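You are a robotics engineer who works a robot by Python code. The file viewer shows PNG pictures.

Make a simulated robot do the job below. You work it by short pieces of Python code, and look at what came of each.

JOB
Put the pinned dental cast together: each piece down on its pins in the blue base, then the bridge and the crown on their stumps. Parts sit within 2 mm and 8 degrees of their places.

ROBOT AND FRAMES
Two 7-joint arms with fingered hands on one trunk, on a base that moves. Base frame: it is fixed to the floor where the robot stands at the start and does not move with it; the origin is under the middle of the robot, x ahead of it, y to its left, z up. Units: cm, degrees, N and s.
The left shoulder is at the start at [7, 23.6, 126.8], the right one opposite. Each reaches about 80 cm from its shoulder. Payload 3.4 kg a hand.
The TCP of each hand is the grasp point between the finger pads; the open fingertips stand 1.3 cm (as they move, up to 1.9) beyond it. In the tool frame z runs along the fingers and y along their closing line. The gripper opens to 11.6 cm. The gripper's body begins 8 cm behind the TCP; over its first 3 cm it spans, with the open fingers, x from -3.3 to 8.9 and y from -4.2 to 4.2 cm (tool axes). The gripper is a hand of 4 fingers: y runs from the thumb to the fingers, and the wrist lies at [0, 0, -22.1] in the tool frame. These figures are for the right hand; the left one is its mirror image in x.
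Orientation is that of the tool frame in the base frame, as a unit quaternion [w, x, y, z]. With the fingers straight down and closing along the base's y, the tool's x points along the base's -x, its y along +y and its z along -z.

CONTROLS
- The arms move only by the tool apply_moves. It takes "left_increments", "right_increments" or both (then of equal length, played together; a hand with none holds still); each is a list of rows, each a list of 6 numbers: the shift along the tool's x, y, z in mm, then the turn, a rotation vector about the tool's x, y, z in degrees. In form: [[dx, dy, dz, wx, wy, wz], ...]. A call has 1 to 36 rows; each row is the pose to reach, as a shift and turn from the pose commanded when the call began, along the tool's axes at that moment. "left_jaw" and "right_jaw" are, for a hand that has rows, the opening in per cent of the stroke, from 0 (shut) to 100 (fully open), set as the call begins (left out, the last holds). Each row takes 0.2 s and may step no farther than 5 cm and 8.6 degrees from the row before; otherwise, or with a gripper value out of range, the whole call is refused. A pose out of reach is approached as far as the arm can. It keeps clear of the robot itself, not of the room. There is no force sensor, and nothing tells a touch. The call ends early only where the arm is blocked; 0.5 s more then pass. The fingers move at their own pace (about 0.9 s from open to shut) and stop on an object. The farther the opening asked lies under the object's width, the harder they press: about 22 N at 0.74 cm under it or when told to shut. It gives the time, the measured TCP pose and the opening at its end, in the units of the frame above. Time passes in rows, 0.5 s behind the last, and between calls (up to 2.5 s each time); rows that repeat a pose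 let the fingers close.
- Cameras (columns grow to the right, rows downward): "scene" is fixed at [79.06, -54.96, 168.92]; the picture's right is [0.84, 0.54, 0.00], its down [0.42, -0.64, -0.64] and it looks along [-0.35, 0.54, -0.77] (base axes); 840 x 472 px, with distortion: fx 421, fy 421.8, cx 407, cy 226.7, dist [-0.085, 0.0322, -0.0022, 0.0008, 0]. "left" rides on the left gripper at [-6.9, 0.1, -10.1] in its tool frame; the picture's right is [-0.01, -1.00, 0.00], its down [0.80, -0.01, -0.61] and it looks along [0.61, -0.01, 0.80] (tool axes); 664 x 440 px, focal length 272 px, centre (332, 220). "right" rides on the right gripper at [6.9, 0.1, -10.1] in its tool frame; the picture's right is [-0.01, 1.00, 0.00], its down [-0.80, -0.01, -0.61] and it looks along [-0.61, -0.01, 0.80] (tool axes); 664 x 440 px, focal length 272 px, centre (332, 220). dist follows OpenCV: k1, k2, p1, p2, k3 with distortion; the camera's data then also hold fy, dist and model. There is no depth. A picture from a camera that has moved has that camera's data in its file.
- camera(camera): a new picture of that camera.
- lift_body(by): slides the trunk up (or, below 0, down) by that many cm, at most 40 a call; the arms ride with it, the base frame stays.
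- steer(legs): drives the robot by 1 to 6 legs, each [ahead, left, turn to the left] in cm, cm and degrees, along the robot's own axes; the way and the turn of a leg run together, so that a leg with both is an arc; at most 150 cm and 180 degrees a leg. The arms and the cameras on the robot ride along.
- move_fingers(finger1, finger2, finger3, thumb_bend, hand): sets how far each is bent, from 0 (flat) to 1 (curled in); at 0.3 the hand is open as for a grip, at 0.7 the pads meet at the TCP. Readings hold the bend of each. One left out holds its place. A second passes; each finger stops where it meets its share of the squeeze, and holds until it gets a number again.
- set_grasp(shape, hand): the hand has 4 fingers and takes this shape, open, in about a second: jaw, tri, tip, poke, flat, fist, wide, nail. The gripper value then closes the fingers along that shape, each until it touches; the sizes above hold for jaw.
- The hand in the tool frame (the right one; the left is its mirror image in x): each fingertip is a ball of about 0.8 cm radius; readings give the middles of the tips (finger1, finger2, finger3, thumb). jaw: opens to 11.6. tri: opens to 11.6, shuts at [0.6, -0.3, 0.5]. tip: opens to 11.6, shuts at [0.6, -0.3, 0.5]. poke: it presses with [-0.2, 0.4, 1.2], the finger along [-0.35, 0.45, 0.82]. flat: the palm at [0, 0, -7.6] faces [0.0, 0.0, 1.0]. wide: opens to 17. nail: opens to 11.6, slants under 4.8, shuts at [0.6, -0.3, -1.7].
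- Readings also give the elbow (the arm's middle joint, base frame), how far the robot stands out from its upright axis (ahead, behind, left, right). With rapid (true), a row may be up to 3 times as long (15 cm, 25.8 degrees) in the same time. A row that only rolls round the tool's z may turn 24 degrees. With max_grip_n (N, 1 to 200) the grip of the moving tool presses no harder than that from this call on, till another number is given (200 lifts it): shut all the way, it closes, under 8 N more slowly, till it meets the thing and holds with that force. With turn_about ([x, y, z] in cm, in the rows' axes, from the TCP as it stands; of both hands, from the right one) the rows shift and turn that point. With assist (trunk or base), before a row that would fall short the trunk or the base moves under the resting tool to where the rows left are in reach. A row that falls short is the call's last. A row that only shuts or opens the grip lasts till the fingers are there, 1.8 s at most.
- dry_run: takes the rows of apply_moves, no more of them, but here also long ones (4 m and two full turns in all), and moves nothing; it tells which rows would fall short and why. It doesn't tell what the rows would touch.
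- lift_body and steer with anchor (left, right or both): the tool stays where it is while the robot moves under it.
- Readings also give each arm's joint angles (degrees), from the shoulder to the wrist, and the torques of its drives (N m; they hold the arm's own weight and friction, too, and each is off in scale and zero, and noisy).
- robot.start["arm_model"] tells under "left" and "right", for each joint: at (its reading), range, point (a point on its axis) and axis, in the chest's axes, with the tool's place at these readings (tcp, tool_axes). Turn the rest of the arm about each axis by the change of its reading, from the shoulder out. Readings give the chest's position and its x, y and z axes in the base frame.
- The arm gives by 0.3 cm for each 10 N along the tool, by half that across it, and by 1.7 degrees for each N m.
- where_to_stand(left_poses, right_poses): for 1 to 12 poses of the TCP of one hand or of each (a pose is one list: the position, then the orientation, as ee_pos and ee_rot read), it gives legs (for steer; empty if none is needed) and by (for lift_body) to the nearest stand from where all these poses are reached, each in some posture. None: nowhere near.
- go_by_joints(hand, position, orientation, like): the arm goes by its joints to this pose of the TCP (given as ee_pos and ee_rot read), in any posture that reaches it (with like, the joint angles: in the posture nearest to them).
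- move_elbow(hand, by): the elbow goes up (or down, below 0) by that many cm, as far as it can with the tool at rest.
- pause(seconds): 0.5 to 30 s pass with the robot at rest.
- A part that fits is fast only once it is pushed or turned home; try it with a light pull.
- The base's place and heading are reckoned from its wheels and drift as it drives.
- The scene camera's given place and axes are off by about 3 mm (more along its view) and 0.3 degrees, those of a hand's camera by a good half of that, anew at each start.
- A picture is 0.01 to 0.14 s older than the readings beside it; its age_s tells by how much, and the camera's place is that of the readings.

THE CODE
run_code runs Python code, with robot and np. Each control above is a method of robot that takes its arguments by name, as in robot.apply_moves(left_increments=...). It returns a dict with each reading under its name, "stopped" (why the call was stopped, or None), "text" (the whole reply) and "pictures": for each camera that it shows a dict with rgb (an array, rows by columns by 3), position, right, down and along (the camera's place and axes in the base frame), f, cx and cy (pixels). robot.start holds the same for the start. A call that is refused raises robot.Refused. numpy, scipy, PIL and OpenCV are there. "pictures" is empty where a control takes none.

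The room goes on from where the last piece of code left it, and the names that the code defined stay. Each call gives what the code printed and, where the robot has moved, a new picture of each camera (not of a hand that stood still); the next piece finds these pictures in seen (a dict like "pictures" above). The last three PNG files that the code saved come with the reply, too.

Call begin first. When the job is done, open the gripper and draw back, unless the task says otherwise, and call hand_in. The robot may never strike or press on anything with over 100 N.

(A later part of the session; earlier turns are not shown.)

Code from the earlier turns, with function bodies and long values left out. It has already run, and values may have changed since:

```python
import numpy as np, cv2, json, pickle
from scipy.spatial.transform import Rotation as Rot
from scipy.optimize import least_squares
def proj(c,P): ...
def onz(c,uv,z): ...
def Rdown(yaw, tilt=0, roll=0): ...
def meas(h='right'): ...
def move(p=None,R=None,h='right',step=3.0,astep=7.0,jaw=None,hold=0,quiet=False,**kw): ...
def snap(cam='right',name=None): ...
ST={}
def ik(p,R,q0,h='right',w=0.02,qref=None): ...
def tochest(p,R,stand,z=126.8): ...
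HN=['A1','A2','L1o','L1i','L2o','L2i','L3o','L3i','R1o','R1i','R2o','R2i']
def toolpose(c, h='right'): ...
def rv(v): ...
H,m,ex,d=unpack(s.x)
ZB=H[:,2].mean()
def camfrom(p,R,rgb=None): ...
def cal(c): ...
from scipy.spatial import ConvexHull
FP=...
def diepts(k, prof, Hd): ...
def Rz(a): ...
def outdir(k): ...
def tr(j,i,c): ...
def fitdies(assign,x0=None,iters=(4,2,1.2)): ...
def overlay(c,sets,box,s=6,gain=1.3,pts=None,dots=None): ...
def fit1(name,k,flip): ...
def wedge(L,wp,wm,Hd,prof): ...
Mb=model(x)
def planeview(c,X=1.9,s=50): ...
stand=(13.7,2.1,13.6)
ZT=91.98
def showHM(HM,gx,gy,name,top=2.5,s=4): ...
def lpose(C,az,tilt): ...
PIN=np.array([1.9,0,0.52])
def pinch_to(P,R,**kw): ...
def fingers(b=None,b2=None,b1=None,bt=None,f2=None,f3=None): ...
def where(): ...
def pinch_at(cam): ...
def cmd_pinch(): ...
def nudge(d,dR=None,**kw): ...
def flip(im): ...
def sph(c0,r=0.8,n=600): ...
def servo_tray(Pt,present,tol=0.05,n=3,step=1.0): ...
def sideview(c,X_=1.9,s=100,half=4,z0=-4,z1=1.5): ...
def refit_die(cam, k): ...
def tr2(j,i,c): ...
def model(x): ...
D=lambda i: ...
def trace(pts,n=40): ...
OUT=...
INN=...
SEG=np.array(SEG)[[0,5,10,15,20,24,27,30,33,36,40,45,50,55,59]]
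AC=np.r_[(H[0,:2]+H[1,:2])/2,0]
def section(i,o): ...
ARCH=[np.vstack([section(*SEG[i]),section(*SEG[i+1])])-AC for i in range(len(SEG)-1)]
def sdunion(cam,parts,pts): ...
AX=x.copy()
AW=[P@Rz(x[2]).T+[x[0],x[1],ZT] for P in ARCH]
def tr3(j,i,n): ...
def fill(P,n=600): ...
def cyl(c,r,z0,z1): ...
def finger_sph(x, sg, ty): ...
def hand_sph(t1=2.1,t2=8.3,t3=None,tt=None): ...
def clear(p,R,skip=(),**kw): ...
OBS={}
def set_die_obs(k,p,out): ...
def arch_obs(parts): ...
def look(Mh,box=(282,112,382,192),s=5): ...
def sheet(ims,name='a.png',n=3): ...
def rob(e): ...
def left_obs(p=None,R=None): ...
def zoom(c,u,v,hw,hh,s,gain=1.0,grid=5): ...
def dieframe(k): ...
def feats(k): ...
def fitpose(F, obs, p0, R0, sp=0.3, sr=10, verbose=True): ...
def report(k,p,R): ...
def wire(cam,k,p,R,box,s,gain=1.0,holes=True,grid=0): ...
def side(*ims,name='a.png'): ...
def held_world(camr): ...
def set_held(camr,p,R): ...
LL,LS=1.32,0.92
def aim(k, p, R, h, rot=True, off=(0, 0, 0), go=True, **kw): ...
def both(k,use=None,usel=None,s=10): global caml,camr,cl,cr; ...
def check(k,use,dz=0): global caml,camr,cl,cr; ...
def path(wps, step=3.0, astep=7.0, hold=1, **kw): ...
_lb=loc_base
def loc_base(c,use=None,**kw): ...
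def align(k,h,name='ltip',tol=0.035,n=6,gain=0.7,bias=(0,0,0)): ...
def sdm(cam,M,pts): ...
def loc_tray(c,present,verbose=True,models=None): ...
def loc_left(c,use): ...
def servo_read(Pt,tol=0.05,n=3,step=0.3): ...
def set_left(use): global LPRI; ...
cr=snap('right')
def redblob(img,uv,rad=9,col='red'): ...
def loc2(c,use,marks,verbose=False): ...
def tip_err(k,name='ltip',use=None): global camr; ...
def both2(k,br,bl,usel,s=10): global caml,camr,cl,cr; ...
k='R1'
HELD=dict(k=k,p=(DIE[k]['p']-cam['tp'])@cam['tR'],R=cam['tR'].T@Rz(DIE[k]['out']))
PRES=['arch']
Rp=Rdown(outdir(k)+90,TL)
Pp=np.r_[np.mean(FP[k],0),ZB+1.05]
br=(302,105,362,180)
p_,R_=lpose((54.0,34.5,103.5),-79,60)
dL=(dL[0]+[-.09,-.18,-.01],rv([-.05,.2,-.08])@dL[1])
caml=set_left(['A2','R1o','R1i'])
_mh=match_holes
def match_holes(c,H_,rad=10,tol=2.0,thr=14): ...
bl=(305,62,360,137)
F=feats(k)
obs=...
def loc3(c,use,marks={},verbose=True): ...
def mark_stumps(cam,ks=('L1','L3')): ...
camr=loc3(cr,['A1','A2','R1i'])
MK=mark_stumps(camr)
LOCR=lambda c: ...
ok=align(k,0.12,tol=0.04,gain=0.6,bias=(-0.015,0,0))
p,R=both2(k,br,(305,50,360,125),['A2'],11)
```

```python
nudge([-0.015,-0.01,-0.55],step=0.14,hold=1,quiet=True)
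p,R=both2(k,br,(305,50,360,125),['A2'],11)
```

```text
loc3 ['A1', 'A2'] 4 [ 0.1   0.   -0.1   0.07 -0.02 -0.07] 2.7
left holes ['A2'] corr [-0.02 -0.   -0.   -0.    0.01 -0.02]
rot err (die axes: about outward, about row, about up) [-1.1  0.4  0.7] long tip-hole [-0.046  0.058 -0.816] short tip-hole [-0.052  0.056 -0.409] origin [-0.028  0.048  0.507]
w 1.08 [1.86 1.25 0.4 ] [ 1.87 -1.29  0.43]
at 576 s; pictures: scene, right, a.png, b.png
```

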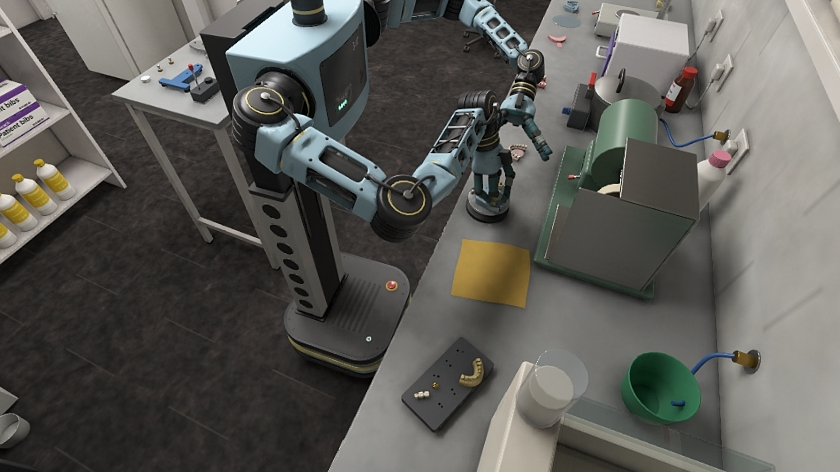

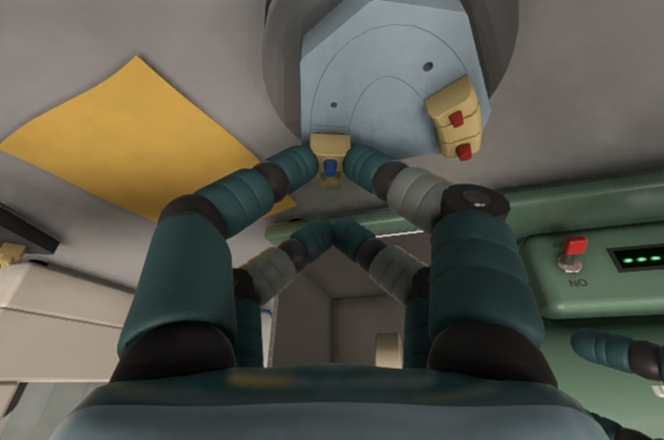

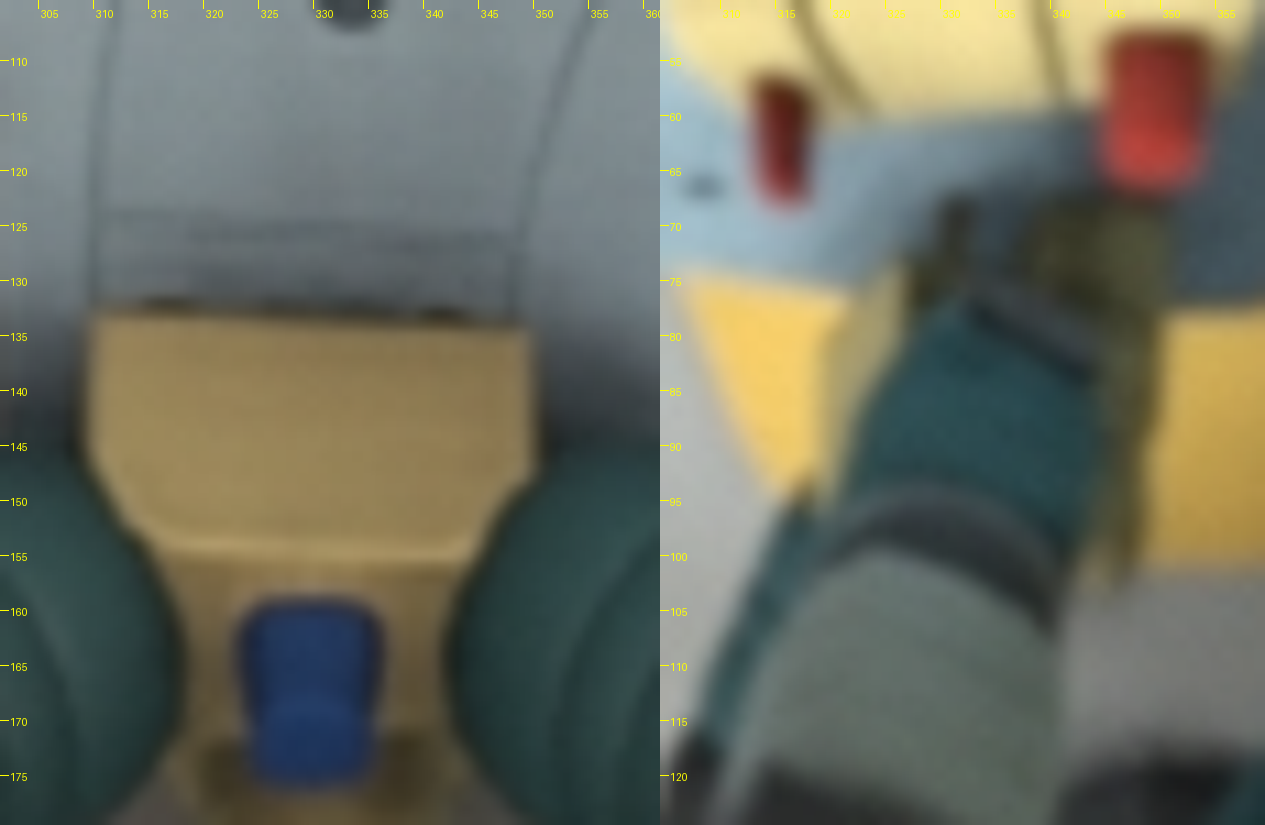

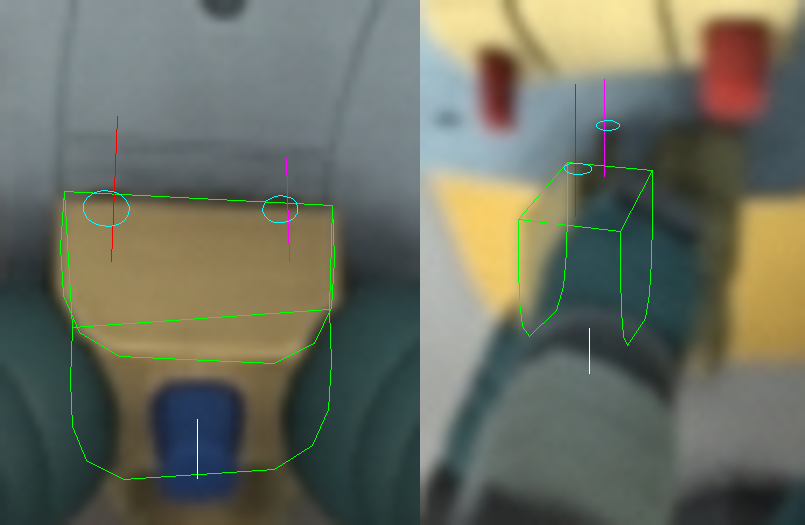

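```python
import inspect
nudge([0.02,-0.04,-0.40],step=.14,hold=1)
cr=snap('right'); camr=LOCR(cr); p,R=held_world(camr); report('R1',p,R)
cl=snap('left'); caml=loc_left(cl,['A1','A2'])
ur=proj(camr,p+[0,0,.7])[0].astype(int); ul=proj(caml,p+[0,0,.7])[0].astype(int)
br=(ur[0]-32,ur[1]-35,ur[0]+32,ur[1]+35); bl=(ul[0]-25,ul[1]-35,ul[0]+25,ul[1]+35)
side(wire(camr,'R1',p,R,br,10,holes=False,grid=5),wire(caml,'R1',p,R,bl,10,1.2,holes=False,grid=5),name='b.png')
```

```text
right t 577.3 at [59.57 13.71 97.69] err [ 0.1   0.01 -0.02] rot err [-0.23 -0.03  0.02] w 1.07
loc3 ['A1', 'A2'] 4 [ 0.06 -0.06 -0.08  0.07 -0.02 -0.06] 2.8
rot err (die axes: about outward, about row, about up) [-1.1  0.3  0.7] long tip-hole [ 0.016 -0.043 -1.22 ] short tip-hole [ 0.011 -0.045 -0.813] origin [ 0.034 -0.053  0.104]
left holes ['A1', 'A2'] corr [-0.04  0.05 -0.01 -0.02 -0.    0.01]
at 577 s; pictures: scene, right, b.png
```

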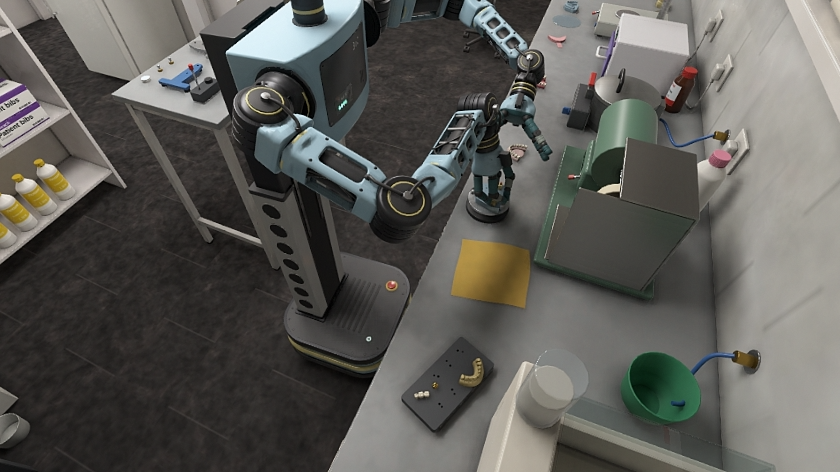

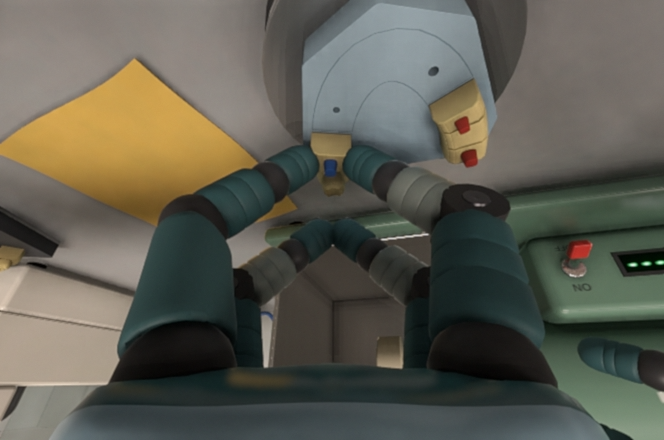

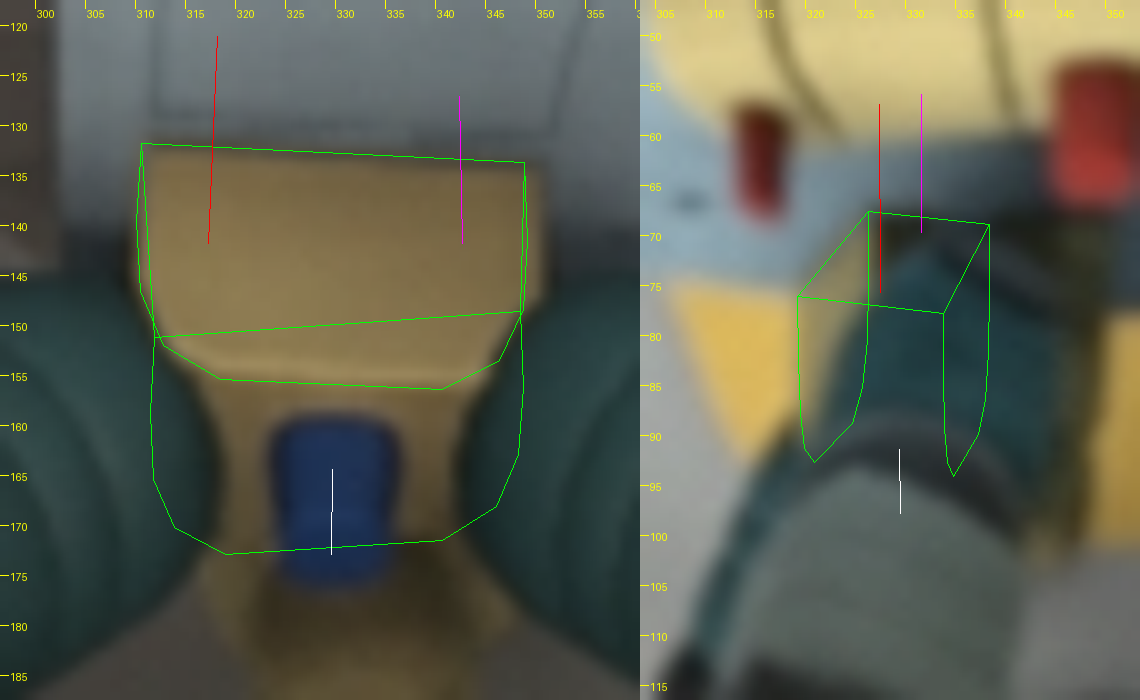

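```python
nudge([0.0,0.0,-0.08],step=.1,hold=1)
move(jaw=19,hold=6)
nudge([0,0,2.4],step=.6)
cr=snap('right'); camr=LOCR(cr); p,R=dieframe('R1')
cl=snap('left'); caml=loc_left(cl,['A1','A2'])
ur=proj(camr,p+[0,0,.7])[0].astype(int); ul=proj(caml,p+[0,0,.7])[0].astype(int)
br=(ur[0]-32,ur[1]-35,ur[0]+32,ur[1]+35); bl=(ul[0]-25,ul[1]-35,ul[0]+25,ul[1]+35)
side(wire(camr,'R1',p,R,br,10,holes=False,grid=5),wire(caml,'R1',p,R,bl,10,1.2,holes=False,grid=5),name='b.png')
set_die_obs('R1',dieframe('R1')[0],outdir('R1'))
```

```text
right t 578.0 at [59.42 13.81 97.58] err [-0.05  0.11 -0.05] rot err [-0.23 -0.03  0.02] w 1.07
right t 580.2 at [59.4  13.81 97.54] err [-0.07  0.11 -0.09] rot err [-0.23 -0.03  0.02] w 2.31
right t 581.5 at [59.39 13.74 99.92] err [-0.08  0.04 -0.11] rot err [-0.23 -0.03  0.02] w 2.31
loc3 ['A1', 'A2'] 4 [ 0.12 -0.04 -0.05  0.09  0.01 -0.17] 1.4
left holes ['A1', 'A2'] corr [-0.05  0.05 -0.01 -0.03 -0.    0.01]
at 581 s; pictures: scene, right, b.png
```

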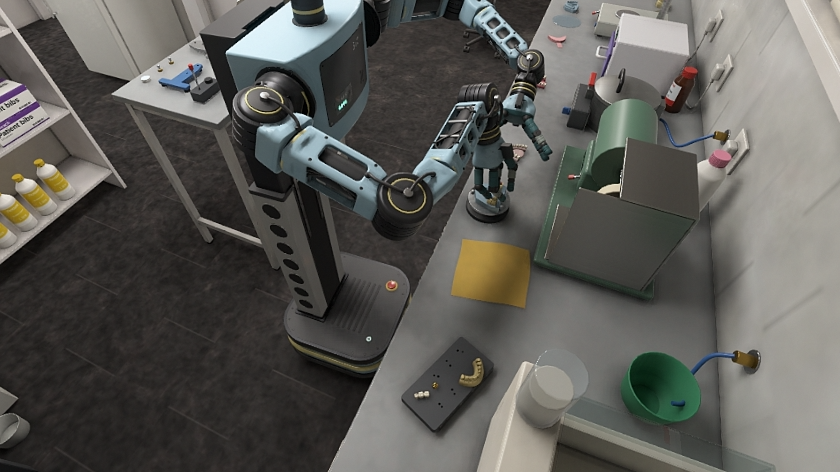

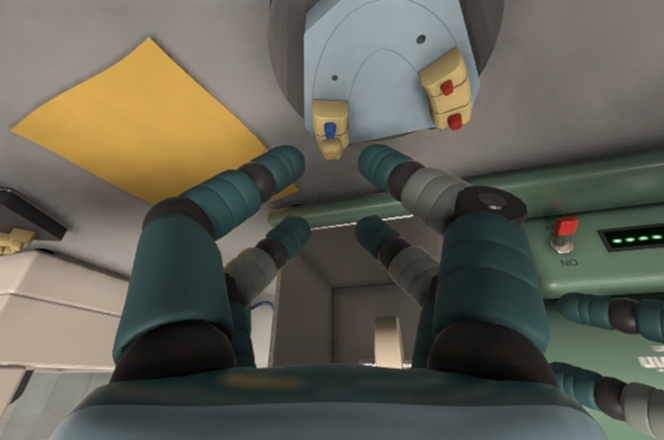

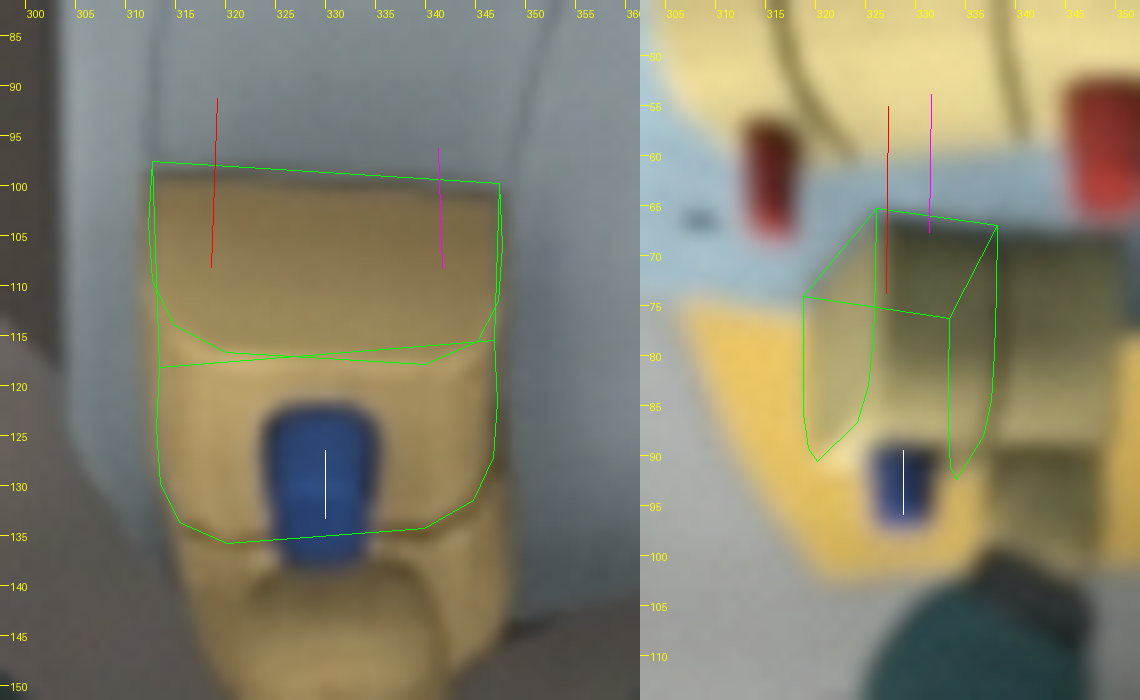

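```python
np.set_printoptions(suppress=True,linewidth=200)
print(AC,AX,len(ARCH),[P.shape for P in ARCH])
print(np.round(SEG,2) if not isinstance(SEG,dict) else SEG)
print(np.round(OUT,2)); print(np.round(INN,2))
print(ARCH[0].round(2))
print({k:np.round(v,2).tolist() for k,v in FP.items()})
print(feats('R1'))
print(HELD)
print(list(OBS), PRES, list(Mb))
print(ST['right_joint_angles'] if 'right_joint_angles' in ST else list(ST))
```

```text
[55.722 15.873  0.   ] [ 73.266 -24.831 150.837] 14 [(20, 3), (20, 3), (20, 3), (20, 3), (20, 3), (20, 3), (20, 3), (20, 3), (20, 3), (20, 3), (20, 3), (20, 3), (20, 3), (20, 3)]
[[[56.42 17.68]
  [55.4  18.99]]

 [[55.99 17.29]
  [54.83 18.54]]

 [[55.67 16.95]
  [54.33 18.01]]

 [[55.45 16.62]
  [53.94 17.4 ]]

 [[55.35 16.36]
  [53.7  16.7 ]]

 [[55.34 16.15]
  [53.64 16.12]]

 [[55.35 16.01]
  [53.67 15.69]]

 [[55.39 15.88]
  [53.78 15.28]]

 [[55.46 15.74]
  [53.97 14.89]]

 [[55.55 15.6 ]
  [54.22 14.54]]

 [[55.73 15.42]
  [54.64 14.12]]

 [[56.07 15.19]
  [55.24 13.7 ]]

 [[56.53 14.98]
  [55.9  13.39]]

 [[57.06 14.81]
  [56.59 13.17]]

 [[57.48 14.69]
  [57.16 13.03]]]
[[55.4  18.99]
 [55.28 18.91]
 [55.17 18.82]
 [55.05 18.73]
 [54.94 18.64]
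 [54.83 18.54]
 [54.73 18.44]
 [54.62 18.34]
 [54.52 18.24]
 [54.42 18.13]
 [54.33 18.01]
 [54.24 17.9 ]
 [54.16 17.78]
 [54.08 17.65]
 [54.   17.53]
 [53.94 17.4 ]
 [53.88 17.26]
 [53.82 17.13]
 [53.77 16.99]
 [53.73 16.85]
 [53.7  16.7 ]
 [53.67 16.56]
 [53.65 16.42]
 [53.64 16.27]
 [53.64 16.12]
 [53.64 15.98]
 [53.65 15.83]
 [53.67 15.69]
 [53.7  15.55]
 [53.74 15.41]
 [53.78 15.28]
 [53.84 15.15]
 [53.9  15.02]
 [53.97 14.89]
 [54.05 14.77]
 [54.13 14.65]
 [54.22 14.54]
 [54.32 14.42]
 [54.42 14.32]
 [54.53 14.22]
 [54.64 14.12]
 [54.75 14.02]
 [54.87 13.94]
 [54.99 13.85]
 [55.12 13.77]
 [55.24 13.7 ]
 [55.37 13.63]
 [55.5  13.56]
 [55.63 13.5 ]
 [55.77 13.44]
 [55.9  13.39]
 [56.04 13.34]
 [56.18 13.29]
 [56.31 13.25]
 [56.45 13.21]
 [56.59 13.17]
 [56.74 13.13]
 [56.88 13.1 ]
 [57.02 13.07]
 [57.16 13.03]]
[[56.42 17.68]
 [56.41 17.66]
 [56.39 17.65]
 [56.37 17.63]
 [56.36 17.62]
 [56.34 17.6 ]
 [56.32 17.59]
 [56.31 17.57]
 [56.29 17.56]
 [56.27 17.54]
 [56.26 17.53]
 [56.24 17.51]
 [56.22 17.5 ]
 [56.2  17.48]
 [56.19 17.47]
 [56.17 17.45]
 [56.15 17.43]
 [56.13 17.42]
 [56.12 17.4 ]
 [56.1  17.39]
 [56.08 17.37]
 [56.06 17.36]
 [56.05 17.34]
 [56.03 17.32]
 [56.01 17.31]
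 [55.99 17.29]
 [55.98 17.28]
 [55.96 17.26]
 [55.94 17.24]
 [55.93 17.23]
 [55.91 17.21]
 [55.89 17.19]
 [55.87 17.18]
 [55.86 17.16]
 [55.84 17.14]
 [55.82 17.13]
 [55.81 17.11]
 [55.79 17.09]
 [55.78 17.07]
 [55.76 17.06]
 [55.74 17.04]
 [55.73 17.02]
 [55.71 17.  ]
 [55.7  16.98]
 [55.68 16.97]
 [55.67 16.95]
 [55.65 16.93]
 [55.64 16.91]
 [55.62 16.89]
 [55.61 16.87]
 [55.59 16.85]
 [55.58 16.83]
 [55.57 16.81]
 [55.55 16.79]
 [55.54 16.77]
 [55.52 16.75]
 [55.51 16.73]
 [55.5  16.71]
 [55.49 16.69]
 [55.48 16.67]
 [55.46 16.65]
 [55.45 16.62]
 [55.44 16.6 ]
 [55.43 16.58]
 [55.42 16.56]
 [55.41 16.54]
 [55.4  16.52]
 [55.39 16.49]
 [55.39 16.47]
 [55.38 16.45]
 [55.37 16.43]
 [55.37 16.4 ]
 [55.36 16.38]
 [55.35 16.36]
 [55.35 16.34]
 [55.35 16.31]
 [55.34 16.29]
 [55.34 16.27]
 [55.34 16.24]
 [55.34 16.22]
 [55.34 16.2 ]
 [55.33 16.17]
 [55.34 16.15]
 [55.34 16.13]
 [55.34 16.1 ]
 [55.34 16.08]
 [55.34 16.06]
 [55.35 16.04]
 [55.35 16.01]
 [55.36 15.99]
 [55.36 15.97]
 [55.37 15.95]
 [55.37 15.92]
 [55.38 15.9 ]
 [55.39 15.88]
 [55.4  15.86]
 [55.4  15.84]
 [55.41 15.82]
 [55.42 15.8 ]
 [55.43 15.78]
 [55.44 15.76]
 [55.46 15.74]
 [55.47 15.72]
 [55.48 15.7 ]
 [55.49 15.68]
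 [55.51 15.66]
 [55.52 15.64]
 [55.53 15.62]
 [55.55 15.6 ]
 [55.56 15.59]
 [55.58 15.57]
 [55.59 15.55]
 [55.61 15.53]
 [55.62 15.52]
 [55.64 15.5 ]
 [55.66 15.48]
 [55.68 15.47]
 [55.69 15.45]
 [55.71 15.44]
 [55.73 15.42]
 [55.75 15.4 ]
 [55.77 15.39]
 [55.79 15.37]
 [55.8  15.36]
 [55.82 15.35]
 [55.84 15.33]
 [55.86 15.32]
 [55.88 15.3 ]
 [55.9  15.29]
 [55.92 15.28]
 [55.95 15.26]
 [55.97 15.25]
 [55.99 15.24]
 [56.01 15.23]
 [56.03 15.21]
 [56.05 15.2 ]
 [56.07 15.19]
 [56.09 15.18]
 [56.12 15.17]
 [56.14 15.16]
 [56.16 15.14]
 [56.18 15.13]
 [56.2  15.12]
 [56.23 15.11]
 [56.25 15.1 ]
 [56.27 15.09]
 [56.29 15.08]
 [56.31 15.07]
 [56.34 15.06]
 [56.36 15.05]
 [56.38 15.04]
 [56.4  15.03]
 [56.42 15.02]
 [56.44 15.02]
 [56.47 15.01]
 [56.49 15.  ]
 [56.51 14.99]
 [56.53 14.98]
 [56.55 14.97]
 [56.57 14.96]
 [56.6  14.96]
 [56.62 14.95]
 [56.64 14.94]
 [56.66 14.93]
 [56.68 14.93]
 [56.71 14.92]
 [56.73 14.91]
 [56.75 14.9 ]
 [56.77 14.9 ]
 [56.79 14.89]
 [56.81 14.88]
 [56.84 14.87]
 [56.86 14.87]
 [56.88 14.86]
 [56.9  14.85]
 [56.92 14.85]
 [56.95 14.84]
 [56.97 14.83]
 [56.99 14.83]
 [57.01 14.82]
 [57.04 14.81]
 [57.06 14.81]
 [57.08 14.8 ]
 [57.1  14.79]
 [57.13 14.79]
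 [57.15 14.78]
 [57.17 14.78]
 [57.19 14.77]
 [57.22 14.76]
 [57.24 14.76]
 [57.26 14.75]
 [57.29 14.74]
 [57.31 14.74]
 [57.33 14.73]
 [57.36 14.73]
 [57.38 14.72]
 [57.4  14.71]
 [57.43 14.71]
 [57.45 14.7 ]
 [57.48 14.69]]
[[ 0.7   1.8   0.  ]
 [-0.33  3.11  0.  ]
 [ 0.7   1.8   0.46]
 [-0.33  3.11  0.46]
 [ 0.68  1.83  0.84]
 [-0.31  3.09  0.84]
 [ 0.62  1.91  1.13]
 [-0.24  3.01  1.13]
 [ 0.47  2.09  1.3 ]
 [-0.1   2.82  1.3 ]
 [ 0.27  1.42  0.  ]
 [-0.89  2.67  0.  ]
 [ 0.27  1.42  0.46]
 [-0.89  2.67  0.46]
 [ 0.25  1.44  0.84]
 [-0.87  2.65  0.84]
 [ 0.18  1.52  1.13]
 [-0.8   2.57  1.13]
 [ 0.02  1.69  1.3 ]
 [-0.64  2.4   1.3 ]]
{'L3': [[58.64, 18.66], [58.26, 20.31], [57.24, 19.97], [57.74, 18.44]], 'L2': [[57.7, 18.42], [57.18, 19.94], [56.18, 19.47], [56.94, 18.06]], 'L1': [[56.9, 18.04], [56.12, 19.44], [55.46, 18.99], [56.46, 17.72]], 'R2': [[59.32, 14.63], [59.52, 12.92], [58.46, 12.88], [58.46, 14.58]], 'R1': [[58.42, 14.58], [58.42, 12.88], [57.22, 13.04], [57.5, 14.64]]}
{'ltip': array([ 0.559,  0.001, -1.32 ]), 'stip': array([-0.565,  0.018, -0.92 ]), 'lroot': array([0.559, 0.001, 0.   ]), 'sroot': array([-0.565,  0.018,  0.   ]), 'top': array([0.  , 0.  , 1.75]), 'ib': array([-0.832,  0.443,  0.   ]), 'ob': array([0.852, 0.58 , 0.   ]), 'of': array([ 0.804, -0.58 ,  0.   ]), 'if': array([-0.824, -0.443,  0.   ])}
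{'k': 'R1', 'p': array([ 2.415, -0.049,  1.534]), 'R': array([[-0.008, -0.919, -0.393],
       [-1.   ,  0.013, -0.009],
       [ 0.014,  0.393, -0.919]])}
['arch', 'crown', 'bridge', 'tray', 'box', 'lathe', 'stand', 'base', 'left', 'L3', 'L2', 'L1', 'R2', 'R1'] ['arch'] ['L3', 'R1', 'L2', 'R2', 'L1', 'arch']
['stopped', 'time', 'left_ee_pos', 'left_ee_rot', 'left_grip_width', 'left_shape', 'left_bend', 'left_fingertips', 'left_joint angles', 'left_joint torques', 'left_elbow', 'right_ee_pos', 'right_ee_rot', 'right_grip_width', 'right_shape', 'right_bend', 'right_fingertips', 'right_joint angles', 'right_joint torques', 'right_elbow', 'trunk travel left (down, up)', 'robot x, y, heading', 'stands out', 'chest position', 'chest axes', 'arm_model', "left joints allow a turn about the tool's z of", "right joints allow a turn about the tool's z of", 'taken']
at 581 s; pictures: none, as the robot has not moved
```

```python
vol=np.array([ConvexHull(P).volume for P in ARCH]); cm=(np.array([P.mean(0) for P in ARCH])*vol[:,None]).sum(0)/vol.sum(); print('cm',cm+AC,vol.sum())
SEGa=np.array(SEG)
for i,s in enumerate(SEGa):
    d=s[1]-s[0]; m=s.mean(0); n=d/np.linalg.norm(d); print(i,m.round(2),np.degrees(np.arctan2(d[1],d[0])).round(1),np.linalg.norm(d).round(2),'cm off',np.cross(n,(cm+AC)[:2]-m).round(2))
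print(ST['right_joint angles'], ST['chest position'], ST["right joints allow a turn about the tool's z of"])
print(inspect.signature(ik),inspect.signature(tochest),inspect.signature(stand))
print(AW[0][:2], ARCH[0][:2]@Rz(AX[2]).T+[AX[0],AX[1],ZT])
```

```text
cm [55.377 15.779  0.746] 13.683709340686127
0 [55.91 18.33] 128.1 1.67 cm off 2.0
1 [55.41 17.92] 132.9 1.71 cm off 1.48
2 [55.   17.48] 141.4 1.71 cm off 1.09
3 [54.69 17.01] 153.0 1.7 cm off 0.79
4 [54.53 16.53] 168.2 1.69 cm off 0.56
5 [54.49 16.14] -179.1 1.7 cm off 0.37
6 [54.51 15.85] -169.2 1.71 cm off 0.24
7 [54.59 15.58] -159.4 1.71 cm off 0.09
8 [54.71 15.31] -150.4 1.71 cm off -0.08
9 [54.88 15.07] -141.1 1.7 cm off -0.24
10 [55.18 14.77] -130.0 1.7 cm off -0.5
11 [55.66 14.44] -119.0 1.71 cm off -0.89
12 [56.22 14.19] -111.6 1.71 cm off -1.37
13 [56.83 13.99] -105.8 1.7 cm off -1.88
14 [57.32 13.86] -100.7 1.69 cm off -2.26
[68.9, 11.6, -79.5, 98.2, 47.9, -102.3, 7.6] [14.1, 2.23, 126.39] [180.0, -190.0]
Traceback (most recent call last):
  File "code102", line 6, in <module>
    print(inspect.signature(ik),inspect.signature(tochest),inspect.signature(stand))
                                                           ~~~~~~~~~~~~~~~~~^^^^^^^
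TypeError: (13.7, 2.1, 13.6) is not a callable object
at 581 s; pictures: none, as the robot has not moved
```

```python
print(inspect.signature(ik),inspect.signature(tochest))
GA=np.r_[SEGa[6].mean(0)-AC[:2],1.07]   # pinch in arch frame
YB=100.8; YT=YB+AX[2]-360; print('yaw tray',YT)
PT=Rz(AX[2])@GA+[AX[0],AX[1],ZT]; PB=GA+[AC[0],AC[1],ZB]; print(PT,PB)
for tl in(-15,-22,-30):
    R=Rdown(YT,tl); print('tray',tl); clear(PT-R@PIN,R,skip=('arch',),t1=2.1,t2=2.1); clear(PT-R@PIN,R,t1=2.1,t2=0.8)
    R=Rdown(YB,tl); print('base',tl); clear(PB-R@PIN,R,t1=2.1,t2=2.1); clear(PB+[0,0,3]-R@PIN,R,t1=1.4,t2=.8)
```

```text
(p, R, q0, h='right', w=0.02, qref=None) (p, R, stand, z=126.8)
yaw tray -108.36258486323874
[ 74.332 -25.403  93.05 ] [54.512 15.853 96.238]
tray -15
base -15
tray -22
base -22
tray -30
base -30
at 581 s; pictures: none, as the robot has not moved
```

```python
for tl in(-15,-22,-30):
    R=Rdown(YT,tl); print('tray',tl,clear(PT-R@PIN,R,skip=('arch',),t1=2.1,t2=2.1)); print(clear(PT-R@PIN,R,t1=2.1,t2=0.8))
    R=Rdown(YB,tl); print('base',tl,clear(PB-R@PIN,R,t1=2.1,t2=2.1)); print(clear(PB+[0,0,3]-R@PIN,R,t1=1.4,t2=.8))
print(hand_sph().round(1))
q=np.array(ST['right_joint angles'])
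for P,y in((PT,YT),(PB,YB)):
    R=Rdown(y,-22); print(ik(*tochest(P-R@PIN,R,stand),q))
```

```text
tray -15 {'crown': 2.31, 'tray': -0.01, 'box': 1.73, 'table': 1.92}
{'arch': 0.36, 'tray': -0.01, 'box': 1.73, 'table': 1.92}
base -15 {'stand': 1.55, 'base': 0.02, 'L3': 0.86, 'L2': 0.26, 'L1': 0.27, 'R2': 1.27, 'R1': 0.99}
{'L1': 2.07}
tray -22 {'crown': 2.49, 'tray': 0.02, 'box': 1.51, 'table': 1.9}
{'arch': 0.38, 'tray': 0.02, 'box': 2.03, 'table': 1.9}
base -22 {'stand': 1.54, 'base': 0.0, 'L3': 1.07, 'L2': 0.4, 'L1': 0.34, 'R2': 1.02, 'R1': 0.9}
{'L1': 2.07}
tray -30 {'tray': 0.03, 'box': 1.24, 'table': 1.9}
{'arch': 0.41, 'tray': 0.03, 'box': 2.02, 'table': 1.9}
base -30 {'stand': 1.54, 'base': -0.0, 'L3': 1.29, 'L2': 0.76, 'L1': 0.53, 'R2': 0.71, 'R1': 0.78}
{'L1': 2.11}
[[  1.9   2.1   0.5   0.8]
 [  1.9   2.3   0.2   0.8]
 [  1.9   2.4  -0.1   0.8]
 [  1.9   2.6  -0.4   0.8]
 [  1.9   2.7  -0.6   0.8]
 [  1.9   2.9  -0.9   0.8]
 [  1.9   3.   -1.2   0.8]
 [  1.9   3.   -1.2   0.8]
 [  1.9   3.3  -1.6   0.9]
 [  1.9   3.5  -2.1   0.9]
 [  1.9   3.7  -2.5   0.9]
 [  1.9   4.   -3.    1. ]
 [  1.9   4.2  -3.4   1. ]
 [  1.9   4.5  -3.8   1. ]
 [  1.9   4.5  -3.8   1.1]
 [  1.9   4.1  -4.7   1.1]
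 [  1.9   3.8  -5.5   1.1]
 [  1.9   3.5  -6.4   1.1]
 [  1.9   3.2  -7.3   1.1]
 [  1.9   2.8  -8.1   1.1]
 [  1.9   2.5  -9.    1.1]
 [  1.4   2.2   1.5   0. ]
 [  1.9   2.2   1.5   0. ]
 [  2.4   2.2   1.5   0. ]
 [  1.9  -2.1   0.5   0.8]
 [  1.9  -2.3   0.2   0.8]
 [  1.9  -2.4  -0.1   0.8]
 [  1.9  -2.6  -0.4   0.8]
 [  1.9  -2.7  -0.6   0.8]
 [  1.9  -2.9  -0.9   0.8]
 [  1.9  -3.   -1.2   0.8]
 [  1.9  -3.   -1.2   0.8]
 [  1.9  -3.3  -1.6   0.9]
 [  1.9  -3.5  -2.1   0.9]
 [  1.9  -3.7  -2.5   0.9]
 [  1.9  -4.   -3.    1. ]
 [  1.9  -4.2  -3.4   1. ]
 [  1.9  -4.5  -3.8   1. ]
 [  1.9  -4.5  -3.8   1.1]
 [  1.9  -4.1  -4.7   1.1]
 [  1.9  -3.8  -5.5   1.1]
 [  1.9  -3.5  -6.4   1.1]
 [  1.9  -3.2  -7.3   1.1]
 [  1.9  -2.8  -8.1   1.1]
 [  1.9  -2.5  -9.    1.1]
 [  1.4  -2.2   1.5   0. ]
 [  1.9  -2.2   1.5   0. ]
 [  2.4  -2.2   1.5   0. ]
 [ -1.9   8.3  -0.5   0.8]
 [ -1.9   8.2  -0.8   0.8]
 [ -1.9   8.   -1.1   0.8]
 [ -1.9   7.9  -1.4   0.8]
 [ -1.9   7.8  -1.7   0.8]
 [ -1.9   7.6  -2.    0.8]
 [ -1.9   7.5  -2.3   0.8]
 [ -1.9   7.5  -2.3   0.8]
 [ -1.9   7.3  -2.8   0.9]
 [ -1.9   7.1  -3.2   0.9]
 [ -1.9   6.9  -3.7   0.9]
 [ -1.9   6.6  -4.1   1. ]
 [ -1.9   6.4  -4.6   1. ]
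 [ -1.9   6.2  -5.    1. ]
 [ -1.9   6.2  -5.    1.1]
 [ -1.9   5.6  -5.7   1.1]
 [ -1.9   5.   -6.4   1.1]
 [ -1.9   4.4  -7.    1.1]
 [ -1.9   3.7  -7.7   1.1]
 [ -1.9   3.1  -8.3   1.1]
 [ -1.9   2.5  -9.    1.1]
 [ -2.4   9.1   0.1   0. ]
 [ -1.9   9.1   0.1   0. ]
 [ -1.4   9.1   0.1   0. ]
 [ -1.9  -8.3  -0.5   0.8]
 [ -1.9  -8.2  -0.8   0.8]
 [ -1.9  -8.   -1.1   0.8]
 [ -1.9  -7.9  -1.4   0.8]
 [ -1.9  -7.8  -1.7   0.8]
 [ -1.9  -7.6  -2.    0.8]
 [ -1.9  -7.5  -2.3   0.8]
 [ -1.9  -7.5  -2.3   0.8]
 [ -1.9  -7.3  -2.8   0.9]
 [ -1.9  -7.1  -3.2   0.9]
 [ -1.9  -6.9  -3.7   0.9]
 [ -1.9  -6.6  -4.1   1. ]
 [ -1.9  -6.4  -4.6   1. ]
 [ -1.9  -6.2  -5.    1. ]
 [ -1.9  -6.2  -5.    1.1]
 [ -1.9  -5.6  -5.7   1.1]
 [ -1.9  -5.   -6.4   1.1]
 [ -1.9  -4.4  -7.    1.1]
 [ -1.9  -3.7  -7.7   1.1]
 [ -1.9  -3.1  -8.3   1.1]
 [ -1.9  -2.5  -9.    1.1]
 [ -2.4  -9.1   0.1   0. ]
 [ -1.9  -9.1   0.1   0. ]
 [ -1.4  -9.1   0.1   0. ]
 [ -1.2  -2.   -9.8   2.2]
 [ -1.2  -2.  -12.    2.2]
 [ -1.2  -2.  -15.    2.2]
 [ -1.2   0.   -9.8   2.2]
 [ -1.2   0.  -12.    2.2]
 [ -1.2   0.  -15.    2.2]
 [ -1.2   2.   -9.8   2.2]
 [ -1.2   2.  -12.    2.2]
 [ -1.2   2.  -15.    2.2]
 [  1.2  -2.   -9.8   2.2]
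 [  1.2  -2.  -12.    2.2]
 [  1.2  -2.  -15.    2.2]
 [  1.2   0.   -9.8   2.2]
 [  1.2   0.  -12.    2.2]
 [  1.2   0.  -15.    2.2]
 [  1.2   2.   -9.8   2.2]
 [  1.2   2.  -12.    2.2]
 [  1.2   2.  -15.    2.2]
 [  4.5  -1.  -10.5   2. ]
 [  4.5   1.  -10.5   2. ]
 [  7.   -1.  -10.5   2. ]
 [  7.    1.  -10.5   2. ]
 [  0.    0.  -18.    4. ]
 [  0.    0.  -22.    5. ]]
(array([ 80.154,  46.219, -97.196,  63.303,  76.256, -91.31 ,  51.204]), np.float64(0.000882994053338288), np.float64(23.68958261259563))
(array([  72.077,   22.663,  -85.677,   97.703,   78.538,  -68.117, -103.736]), np.float64(0.000410345769818505), np.float64(45.6629498959056))
at 581 s; pictures: none, as the robot has not moved
```

```python
TL=-24
P0=cmd_pinch(); print(P0)
wps=[(P0+[0,-1,4],Rdown(-4.8,-22)),(np.array([62,0,106.]),Rdown(-30,-22)),(np.array([69,-18,104.]),Rdown(-95,TL)),(PT+[0,0,5.5],Rdown(YT,TL))]
for (Pa,Ra),(Pb,Rb) in zip(wps[:-1],wps[1:]):
    for t in(0,.33,.66,1):
        R=Rot.from_rotvec(t*Rot.from_matrix(Rb@Ra.T).as_rotvec()).as_matrix()@Ra; P=Pa+(Pb-Pa)*t
        print(P.round(1),clear(P-R@PIN,R,t1=2.1,t2=2.1))
```

```text
[57.905 13.827 98.841]
[ 57.9  12.8 102.8] {}
[ 59.3   8.6 103.9] {}
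[ 60.6   4.4 104.9] {}
[ 62.   0. 106.] {}
[ 62.   0. 106.] {}
[ 64.3  -5.9 105.3] {}
[ 66.6 -11.9 104.7] {}
[ 69. -18. 104.] {}
[ 69. -18. 104.] {}
[ 70.8 -20.4 102.2] {}
[ 72.5 -22.9 100.4] {}
[ 74.3 -25.4  98.6] {'box': 1.49}
at 581 s; pictures: none, as the robot has not moved
```

```python
path(wps,hold=2)
c=snap('right'); cam=loc_tray(c,['arch']); print(pinch_at(cam)-PT, ST['right_joint angles'])
u=proj(cam,np.array([AX[0],AX[1],ZT+.7]))[0].astype(int)
overlay(cam,AW,(u[0]-75,u[1]-55,u[0]+75,u[1]+55),7).save('a.png')
```

```text
t 587.0 err [-0.14 -0.16  0.01] w 2.31 [85.7, 49.5, -94.9, 70.5, 75.4, -100.6, 52.6]
tray loc {'arch': 227} corr [ 0.03  0.01 -0.06 -0.   -0.01 -0.  ]
[-0.126 -0.118  5.523] [85.7, 49.5, -94.9, 70.5, 75.4, -100.6, 52.6]
at 587 s; pictures: scene, right, a.png
```

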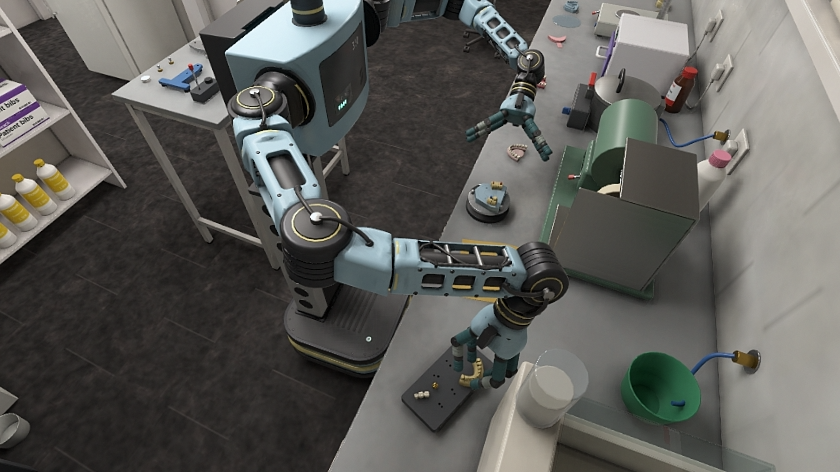

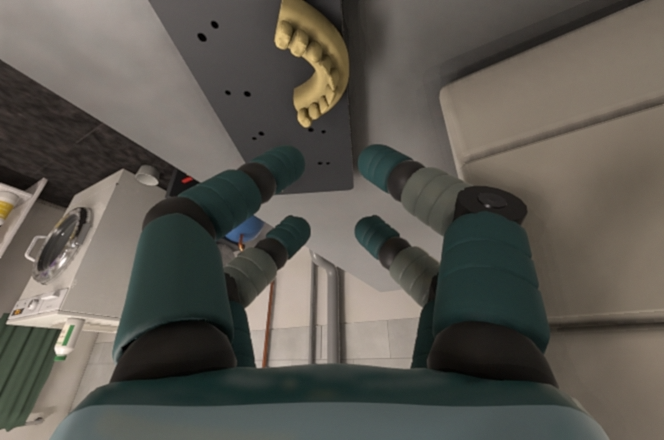

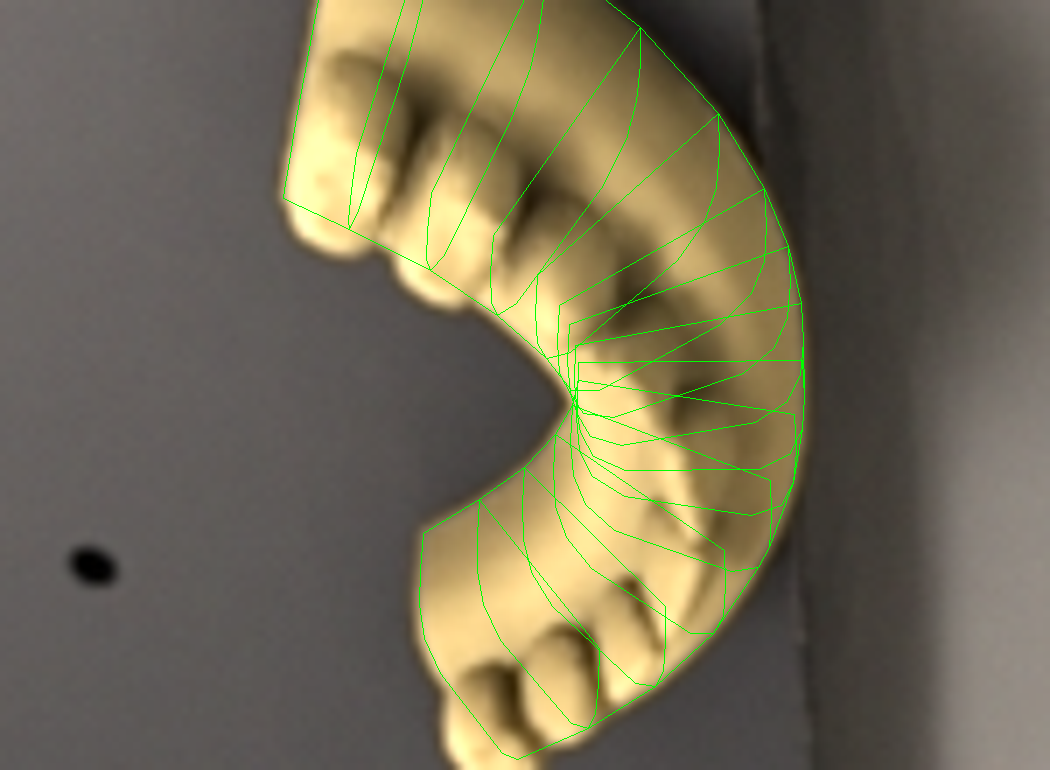

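```python
move(jaw=22,hold=3)
nudge(PT+[0,0,2.0]-pinch_at(cam),step=1.0,hold=2)
cam=servo_tray(PT+[0,0,2.0],['arch'],tol=0.06,n=2)
u=proj(cam,np.array([AX[0],AX[1],ZT+.7]))[0].astype(int)
overlay(cam,AW,(u[0]-85,u[1]-65,u[0]+85,u[1]+65),6).save('a.png')
```

```text
right t 587.9 at [ 73.71 -26.98  99.81] err [-0.14 -0.13  0.01] rot err [-0.19  0.12  0.38] w 2.66
right t 589.2 at [ 73.98 -26.78  96.25] err [ 0.   -0.05 -0.02] rot err [-0.19  0.12  0.38] w 2.66
 err [-0.092 -0.063  0.098]
 err [-0.011 -0.109  0.018]
 final err [-0.024 -0.007 -0.131]
at 591 s; pictures: scene, right, a.png
```

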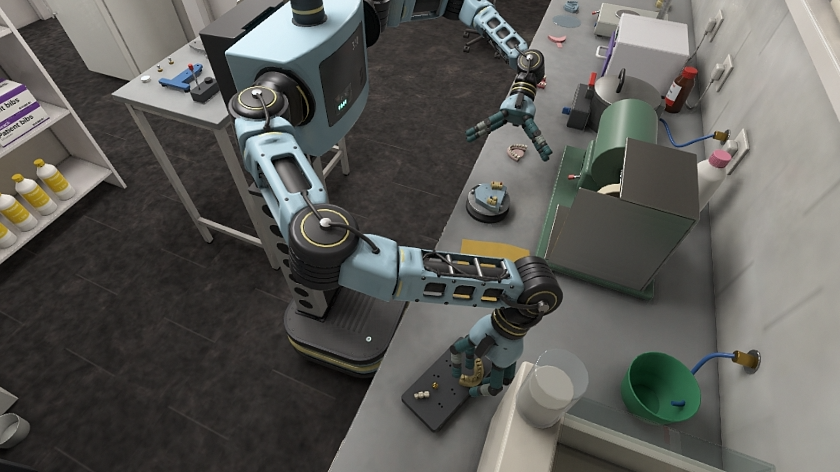

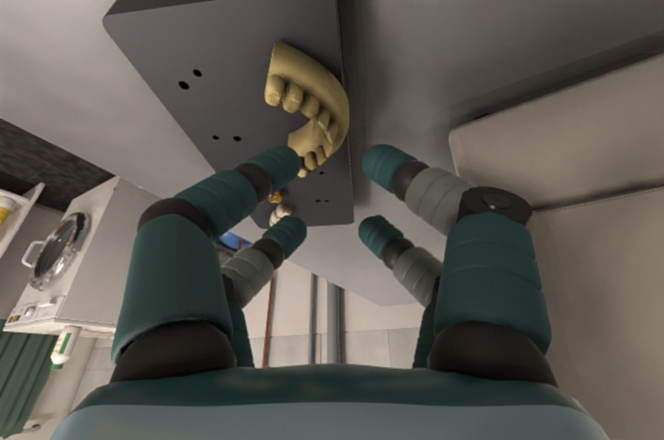

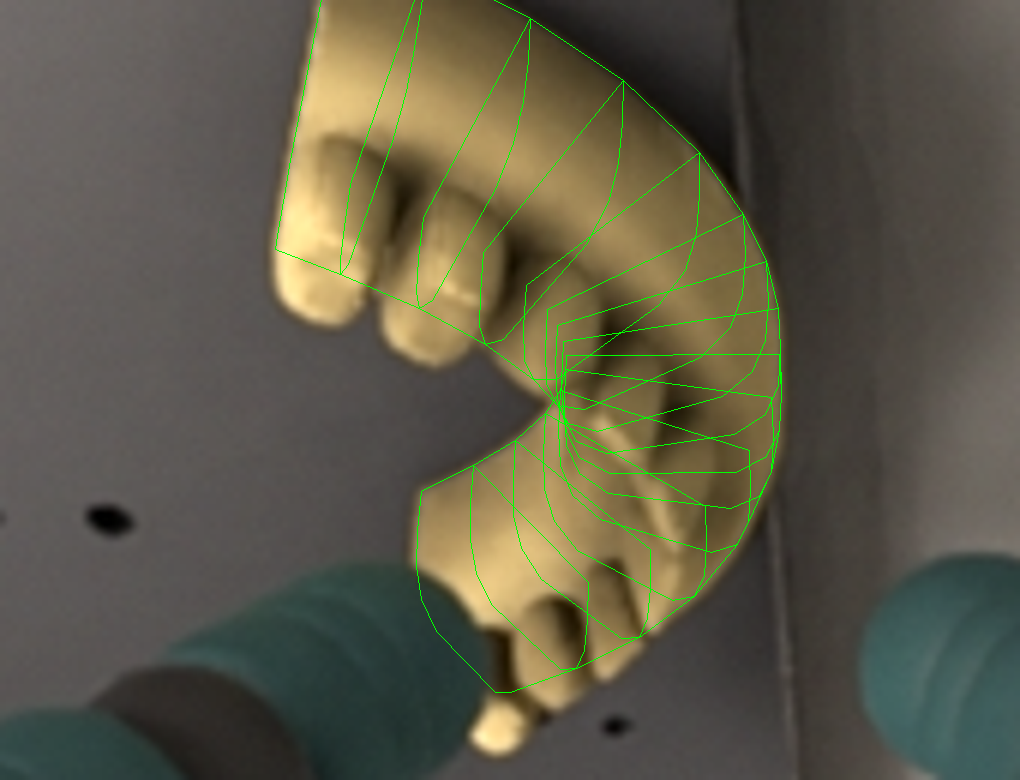

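```python
nudge([0,0,-1.95],step=.5,hold=2)
cam=servo_tray(PT,['arch'],tol=0.07,n=2,step=.3)
print(pinch_at(cal(snap('right')))-PT)
u=proj(cam,np.array([AX[0],AX[1],ZT+.7]))[0].astype(int)
overlay(cam,AW,(u[0]-85,u[1]-75,u[0]+85,u[1]+65),6).save('a.png')
```

```text
right t 592.0 at [ 73.89 -26.86  94.41] err [ 0.01  0.04 -0.03] rot err [-0.19  0.12  0.38] w 2.66
 err [-0.019  0.083 -0.14 ]
 err [ 0.019 -0.034 -0.011]
[-0.015  0.052  0.058]
at 593 s; pictures: scene, right, a.png
```

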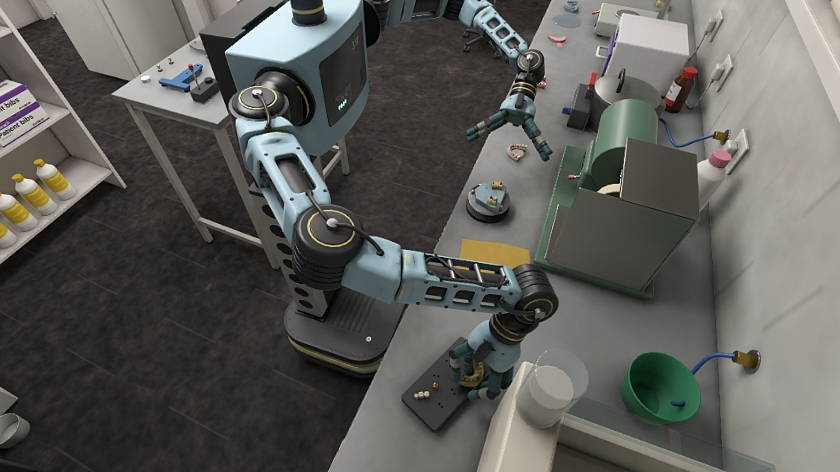

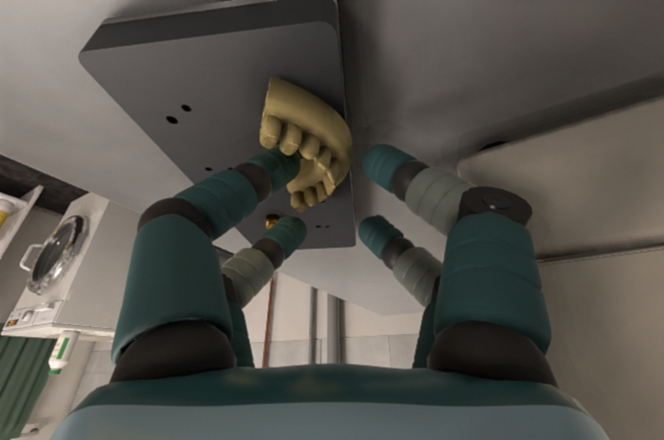

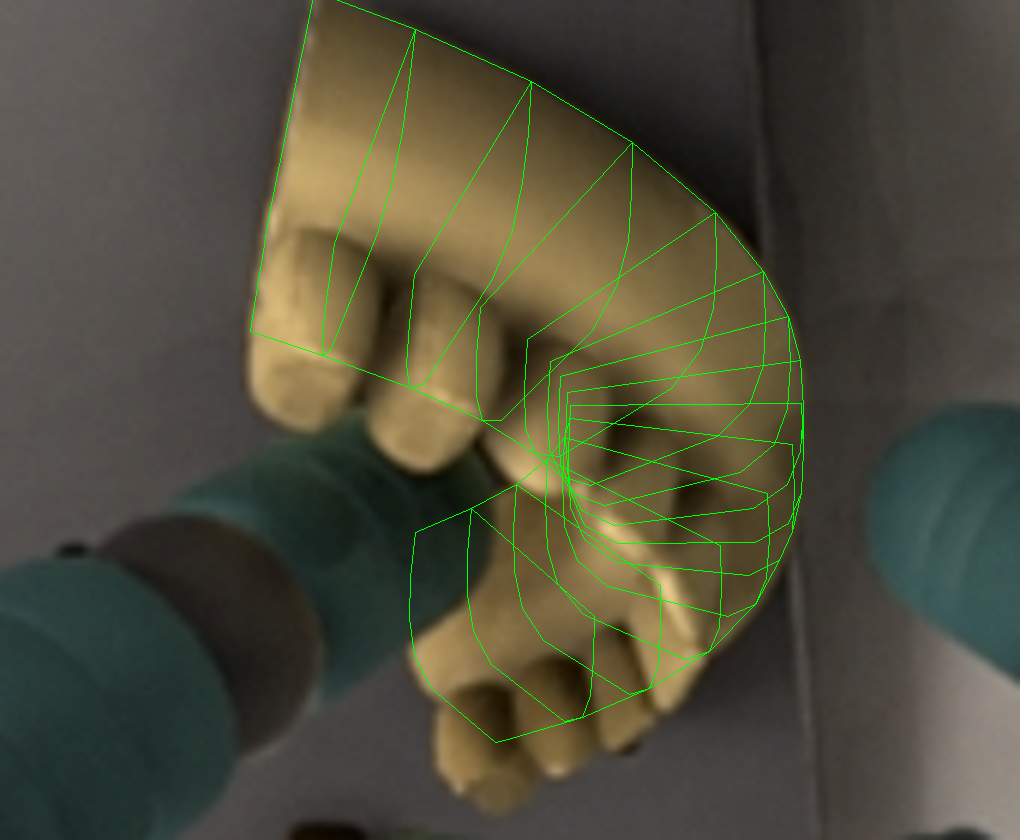

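```python
cam0=cam
AH0=[(P-cam['tp'])@cam['tR'] for P in AW]   # arch parts in the tool frame before closing
pA0=(np.array([AX[0],AX[1],ZT])-cam['tp'])@cam['tR']; RA0=cam['tR'].T@Rz(AX[2])
move(jaw=5,hold=6,max_grip_n=8)
c=snap('right'); cc=camfrom(np.zeros(3),np.eye(3),c['rgb']); print(c['right_tips'])
overlay(cc,AH0,(240,65,380,215),6).save('a.png')
```

```text
right t 595.1 at [ 73.89 -26.79  94.43] err [0.03 0.03 0.13] rot err [-0.19  0.12  0.38] w 1.02
[[ 1.91  1.4   0.35]
 [-1.85  0.44  0.16]
 [-1.91 -0.75  0.18]
 [ 1.89 -1.2   0.38]]
at 595 s; pictures: scene, right, a.png
```

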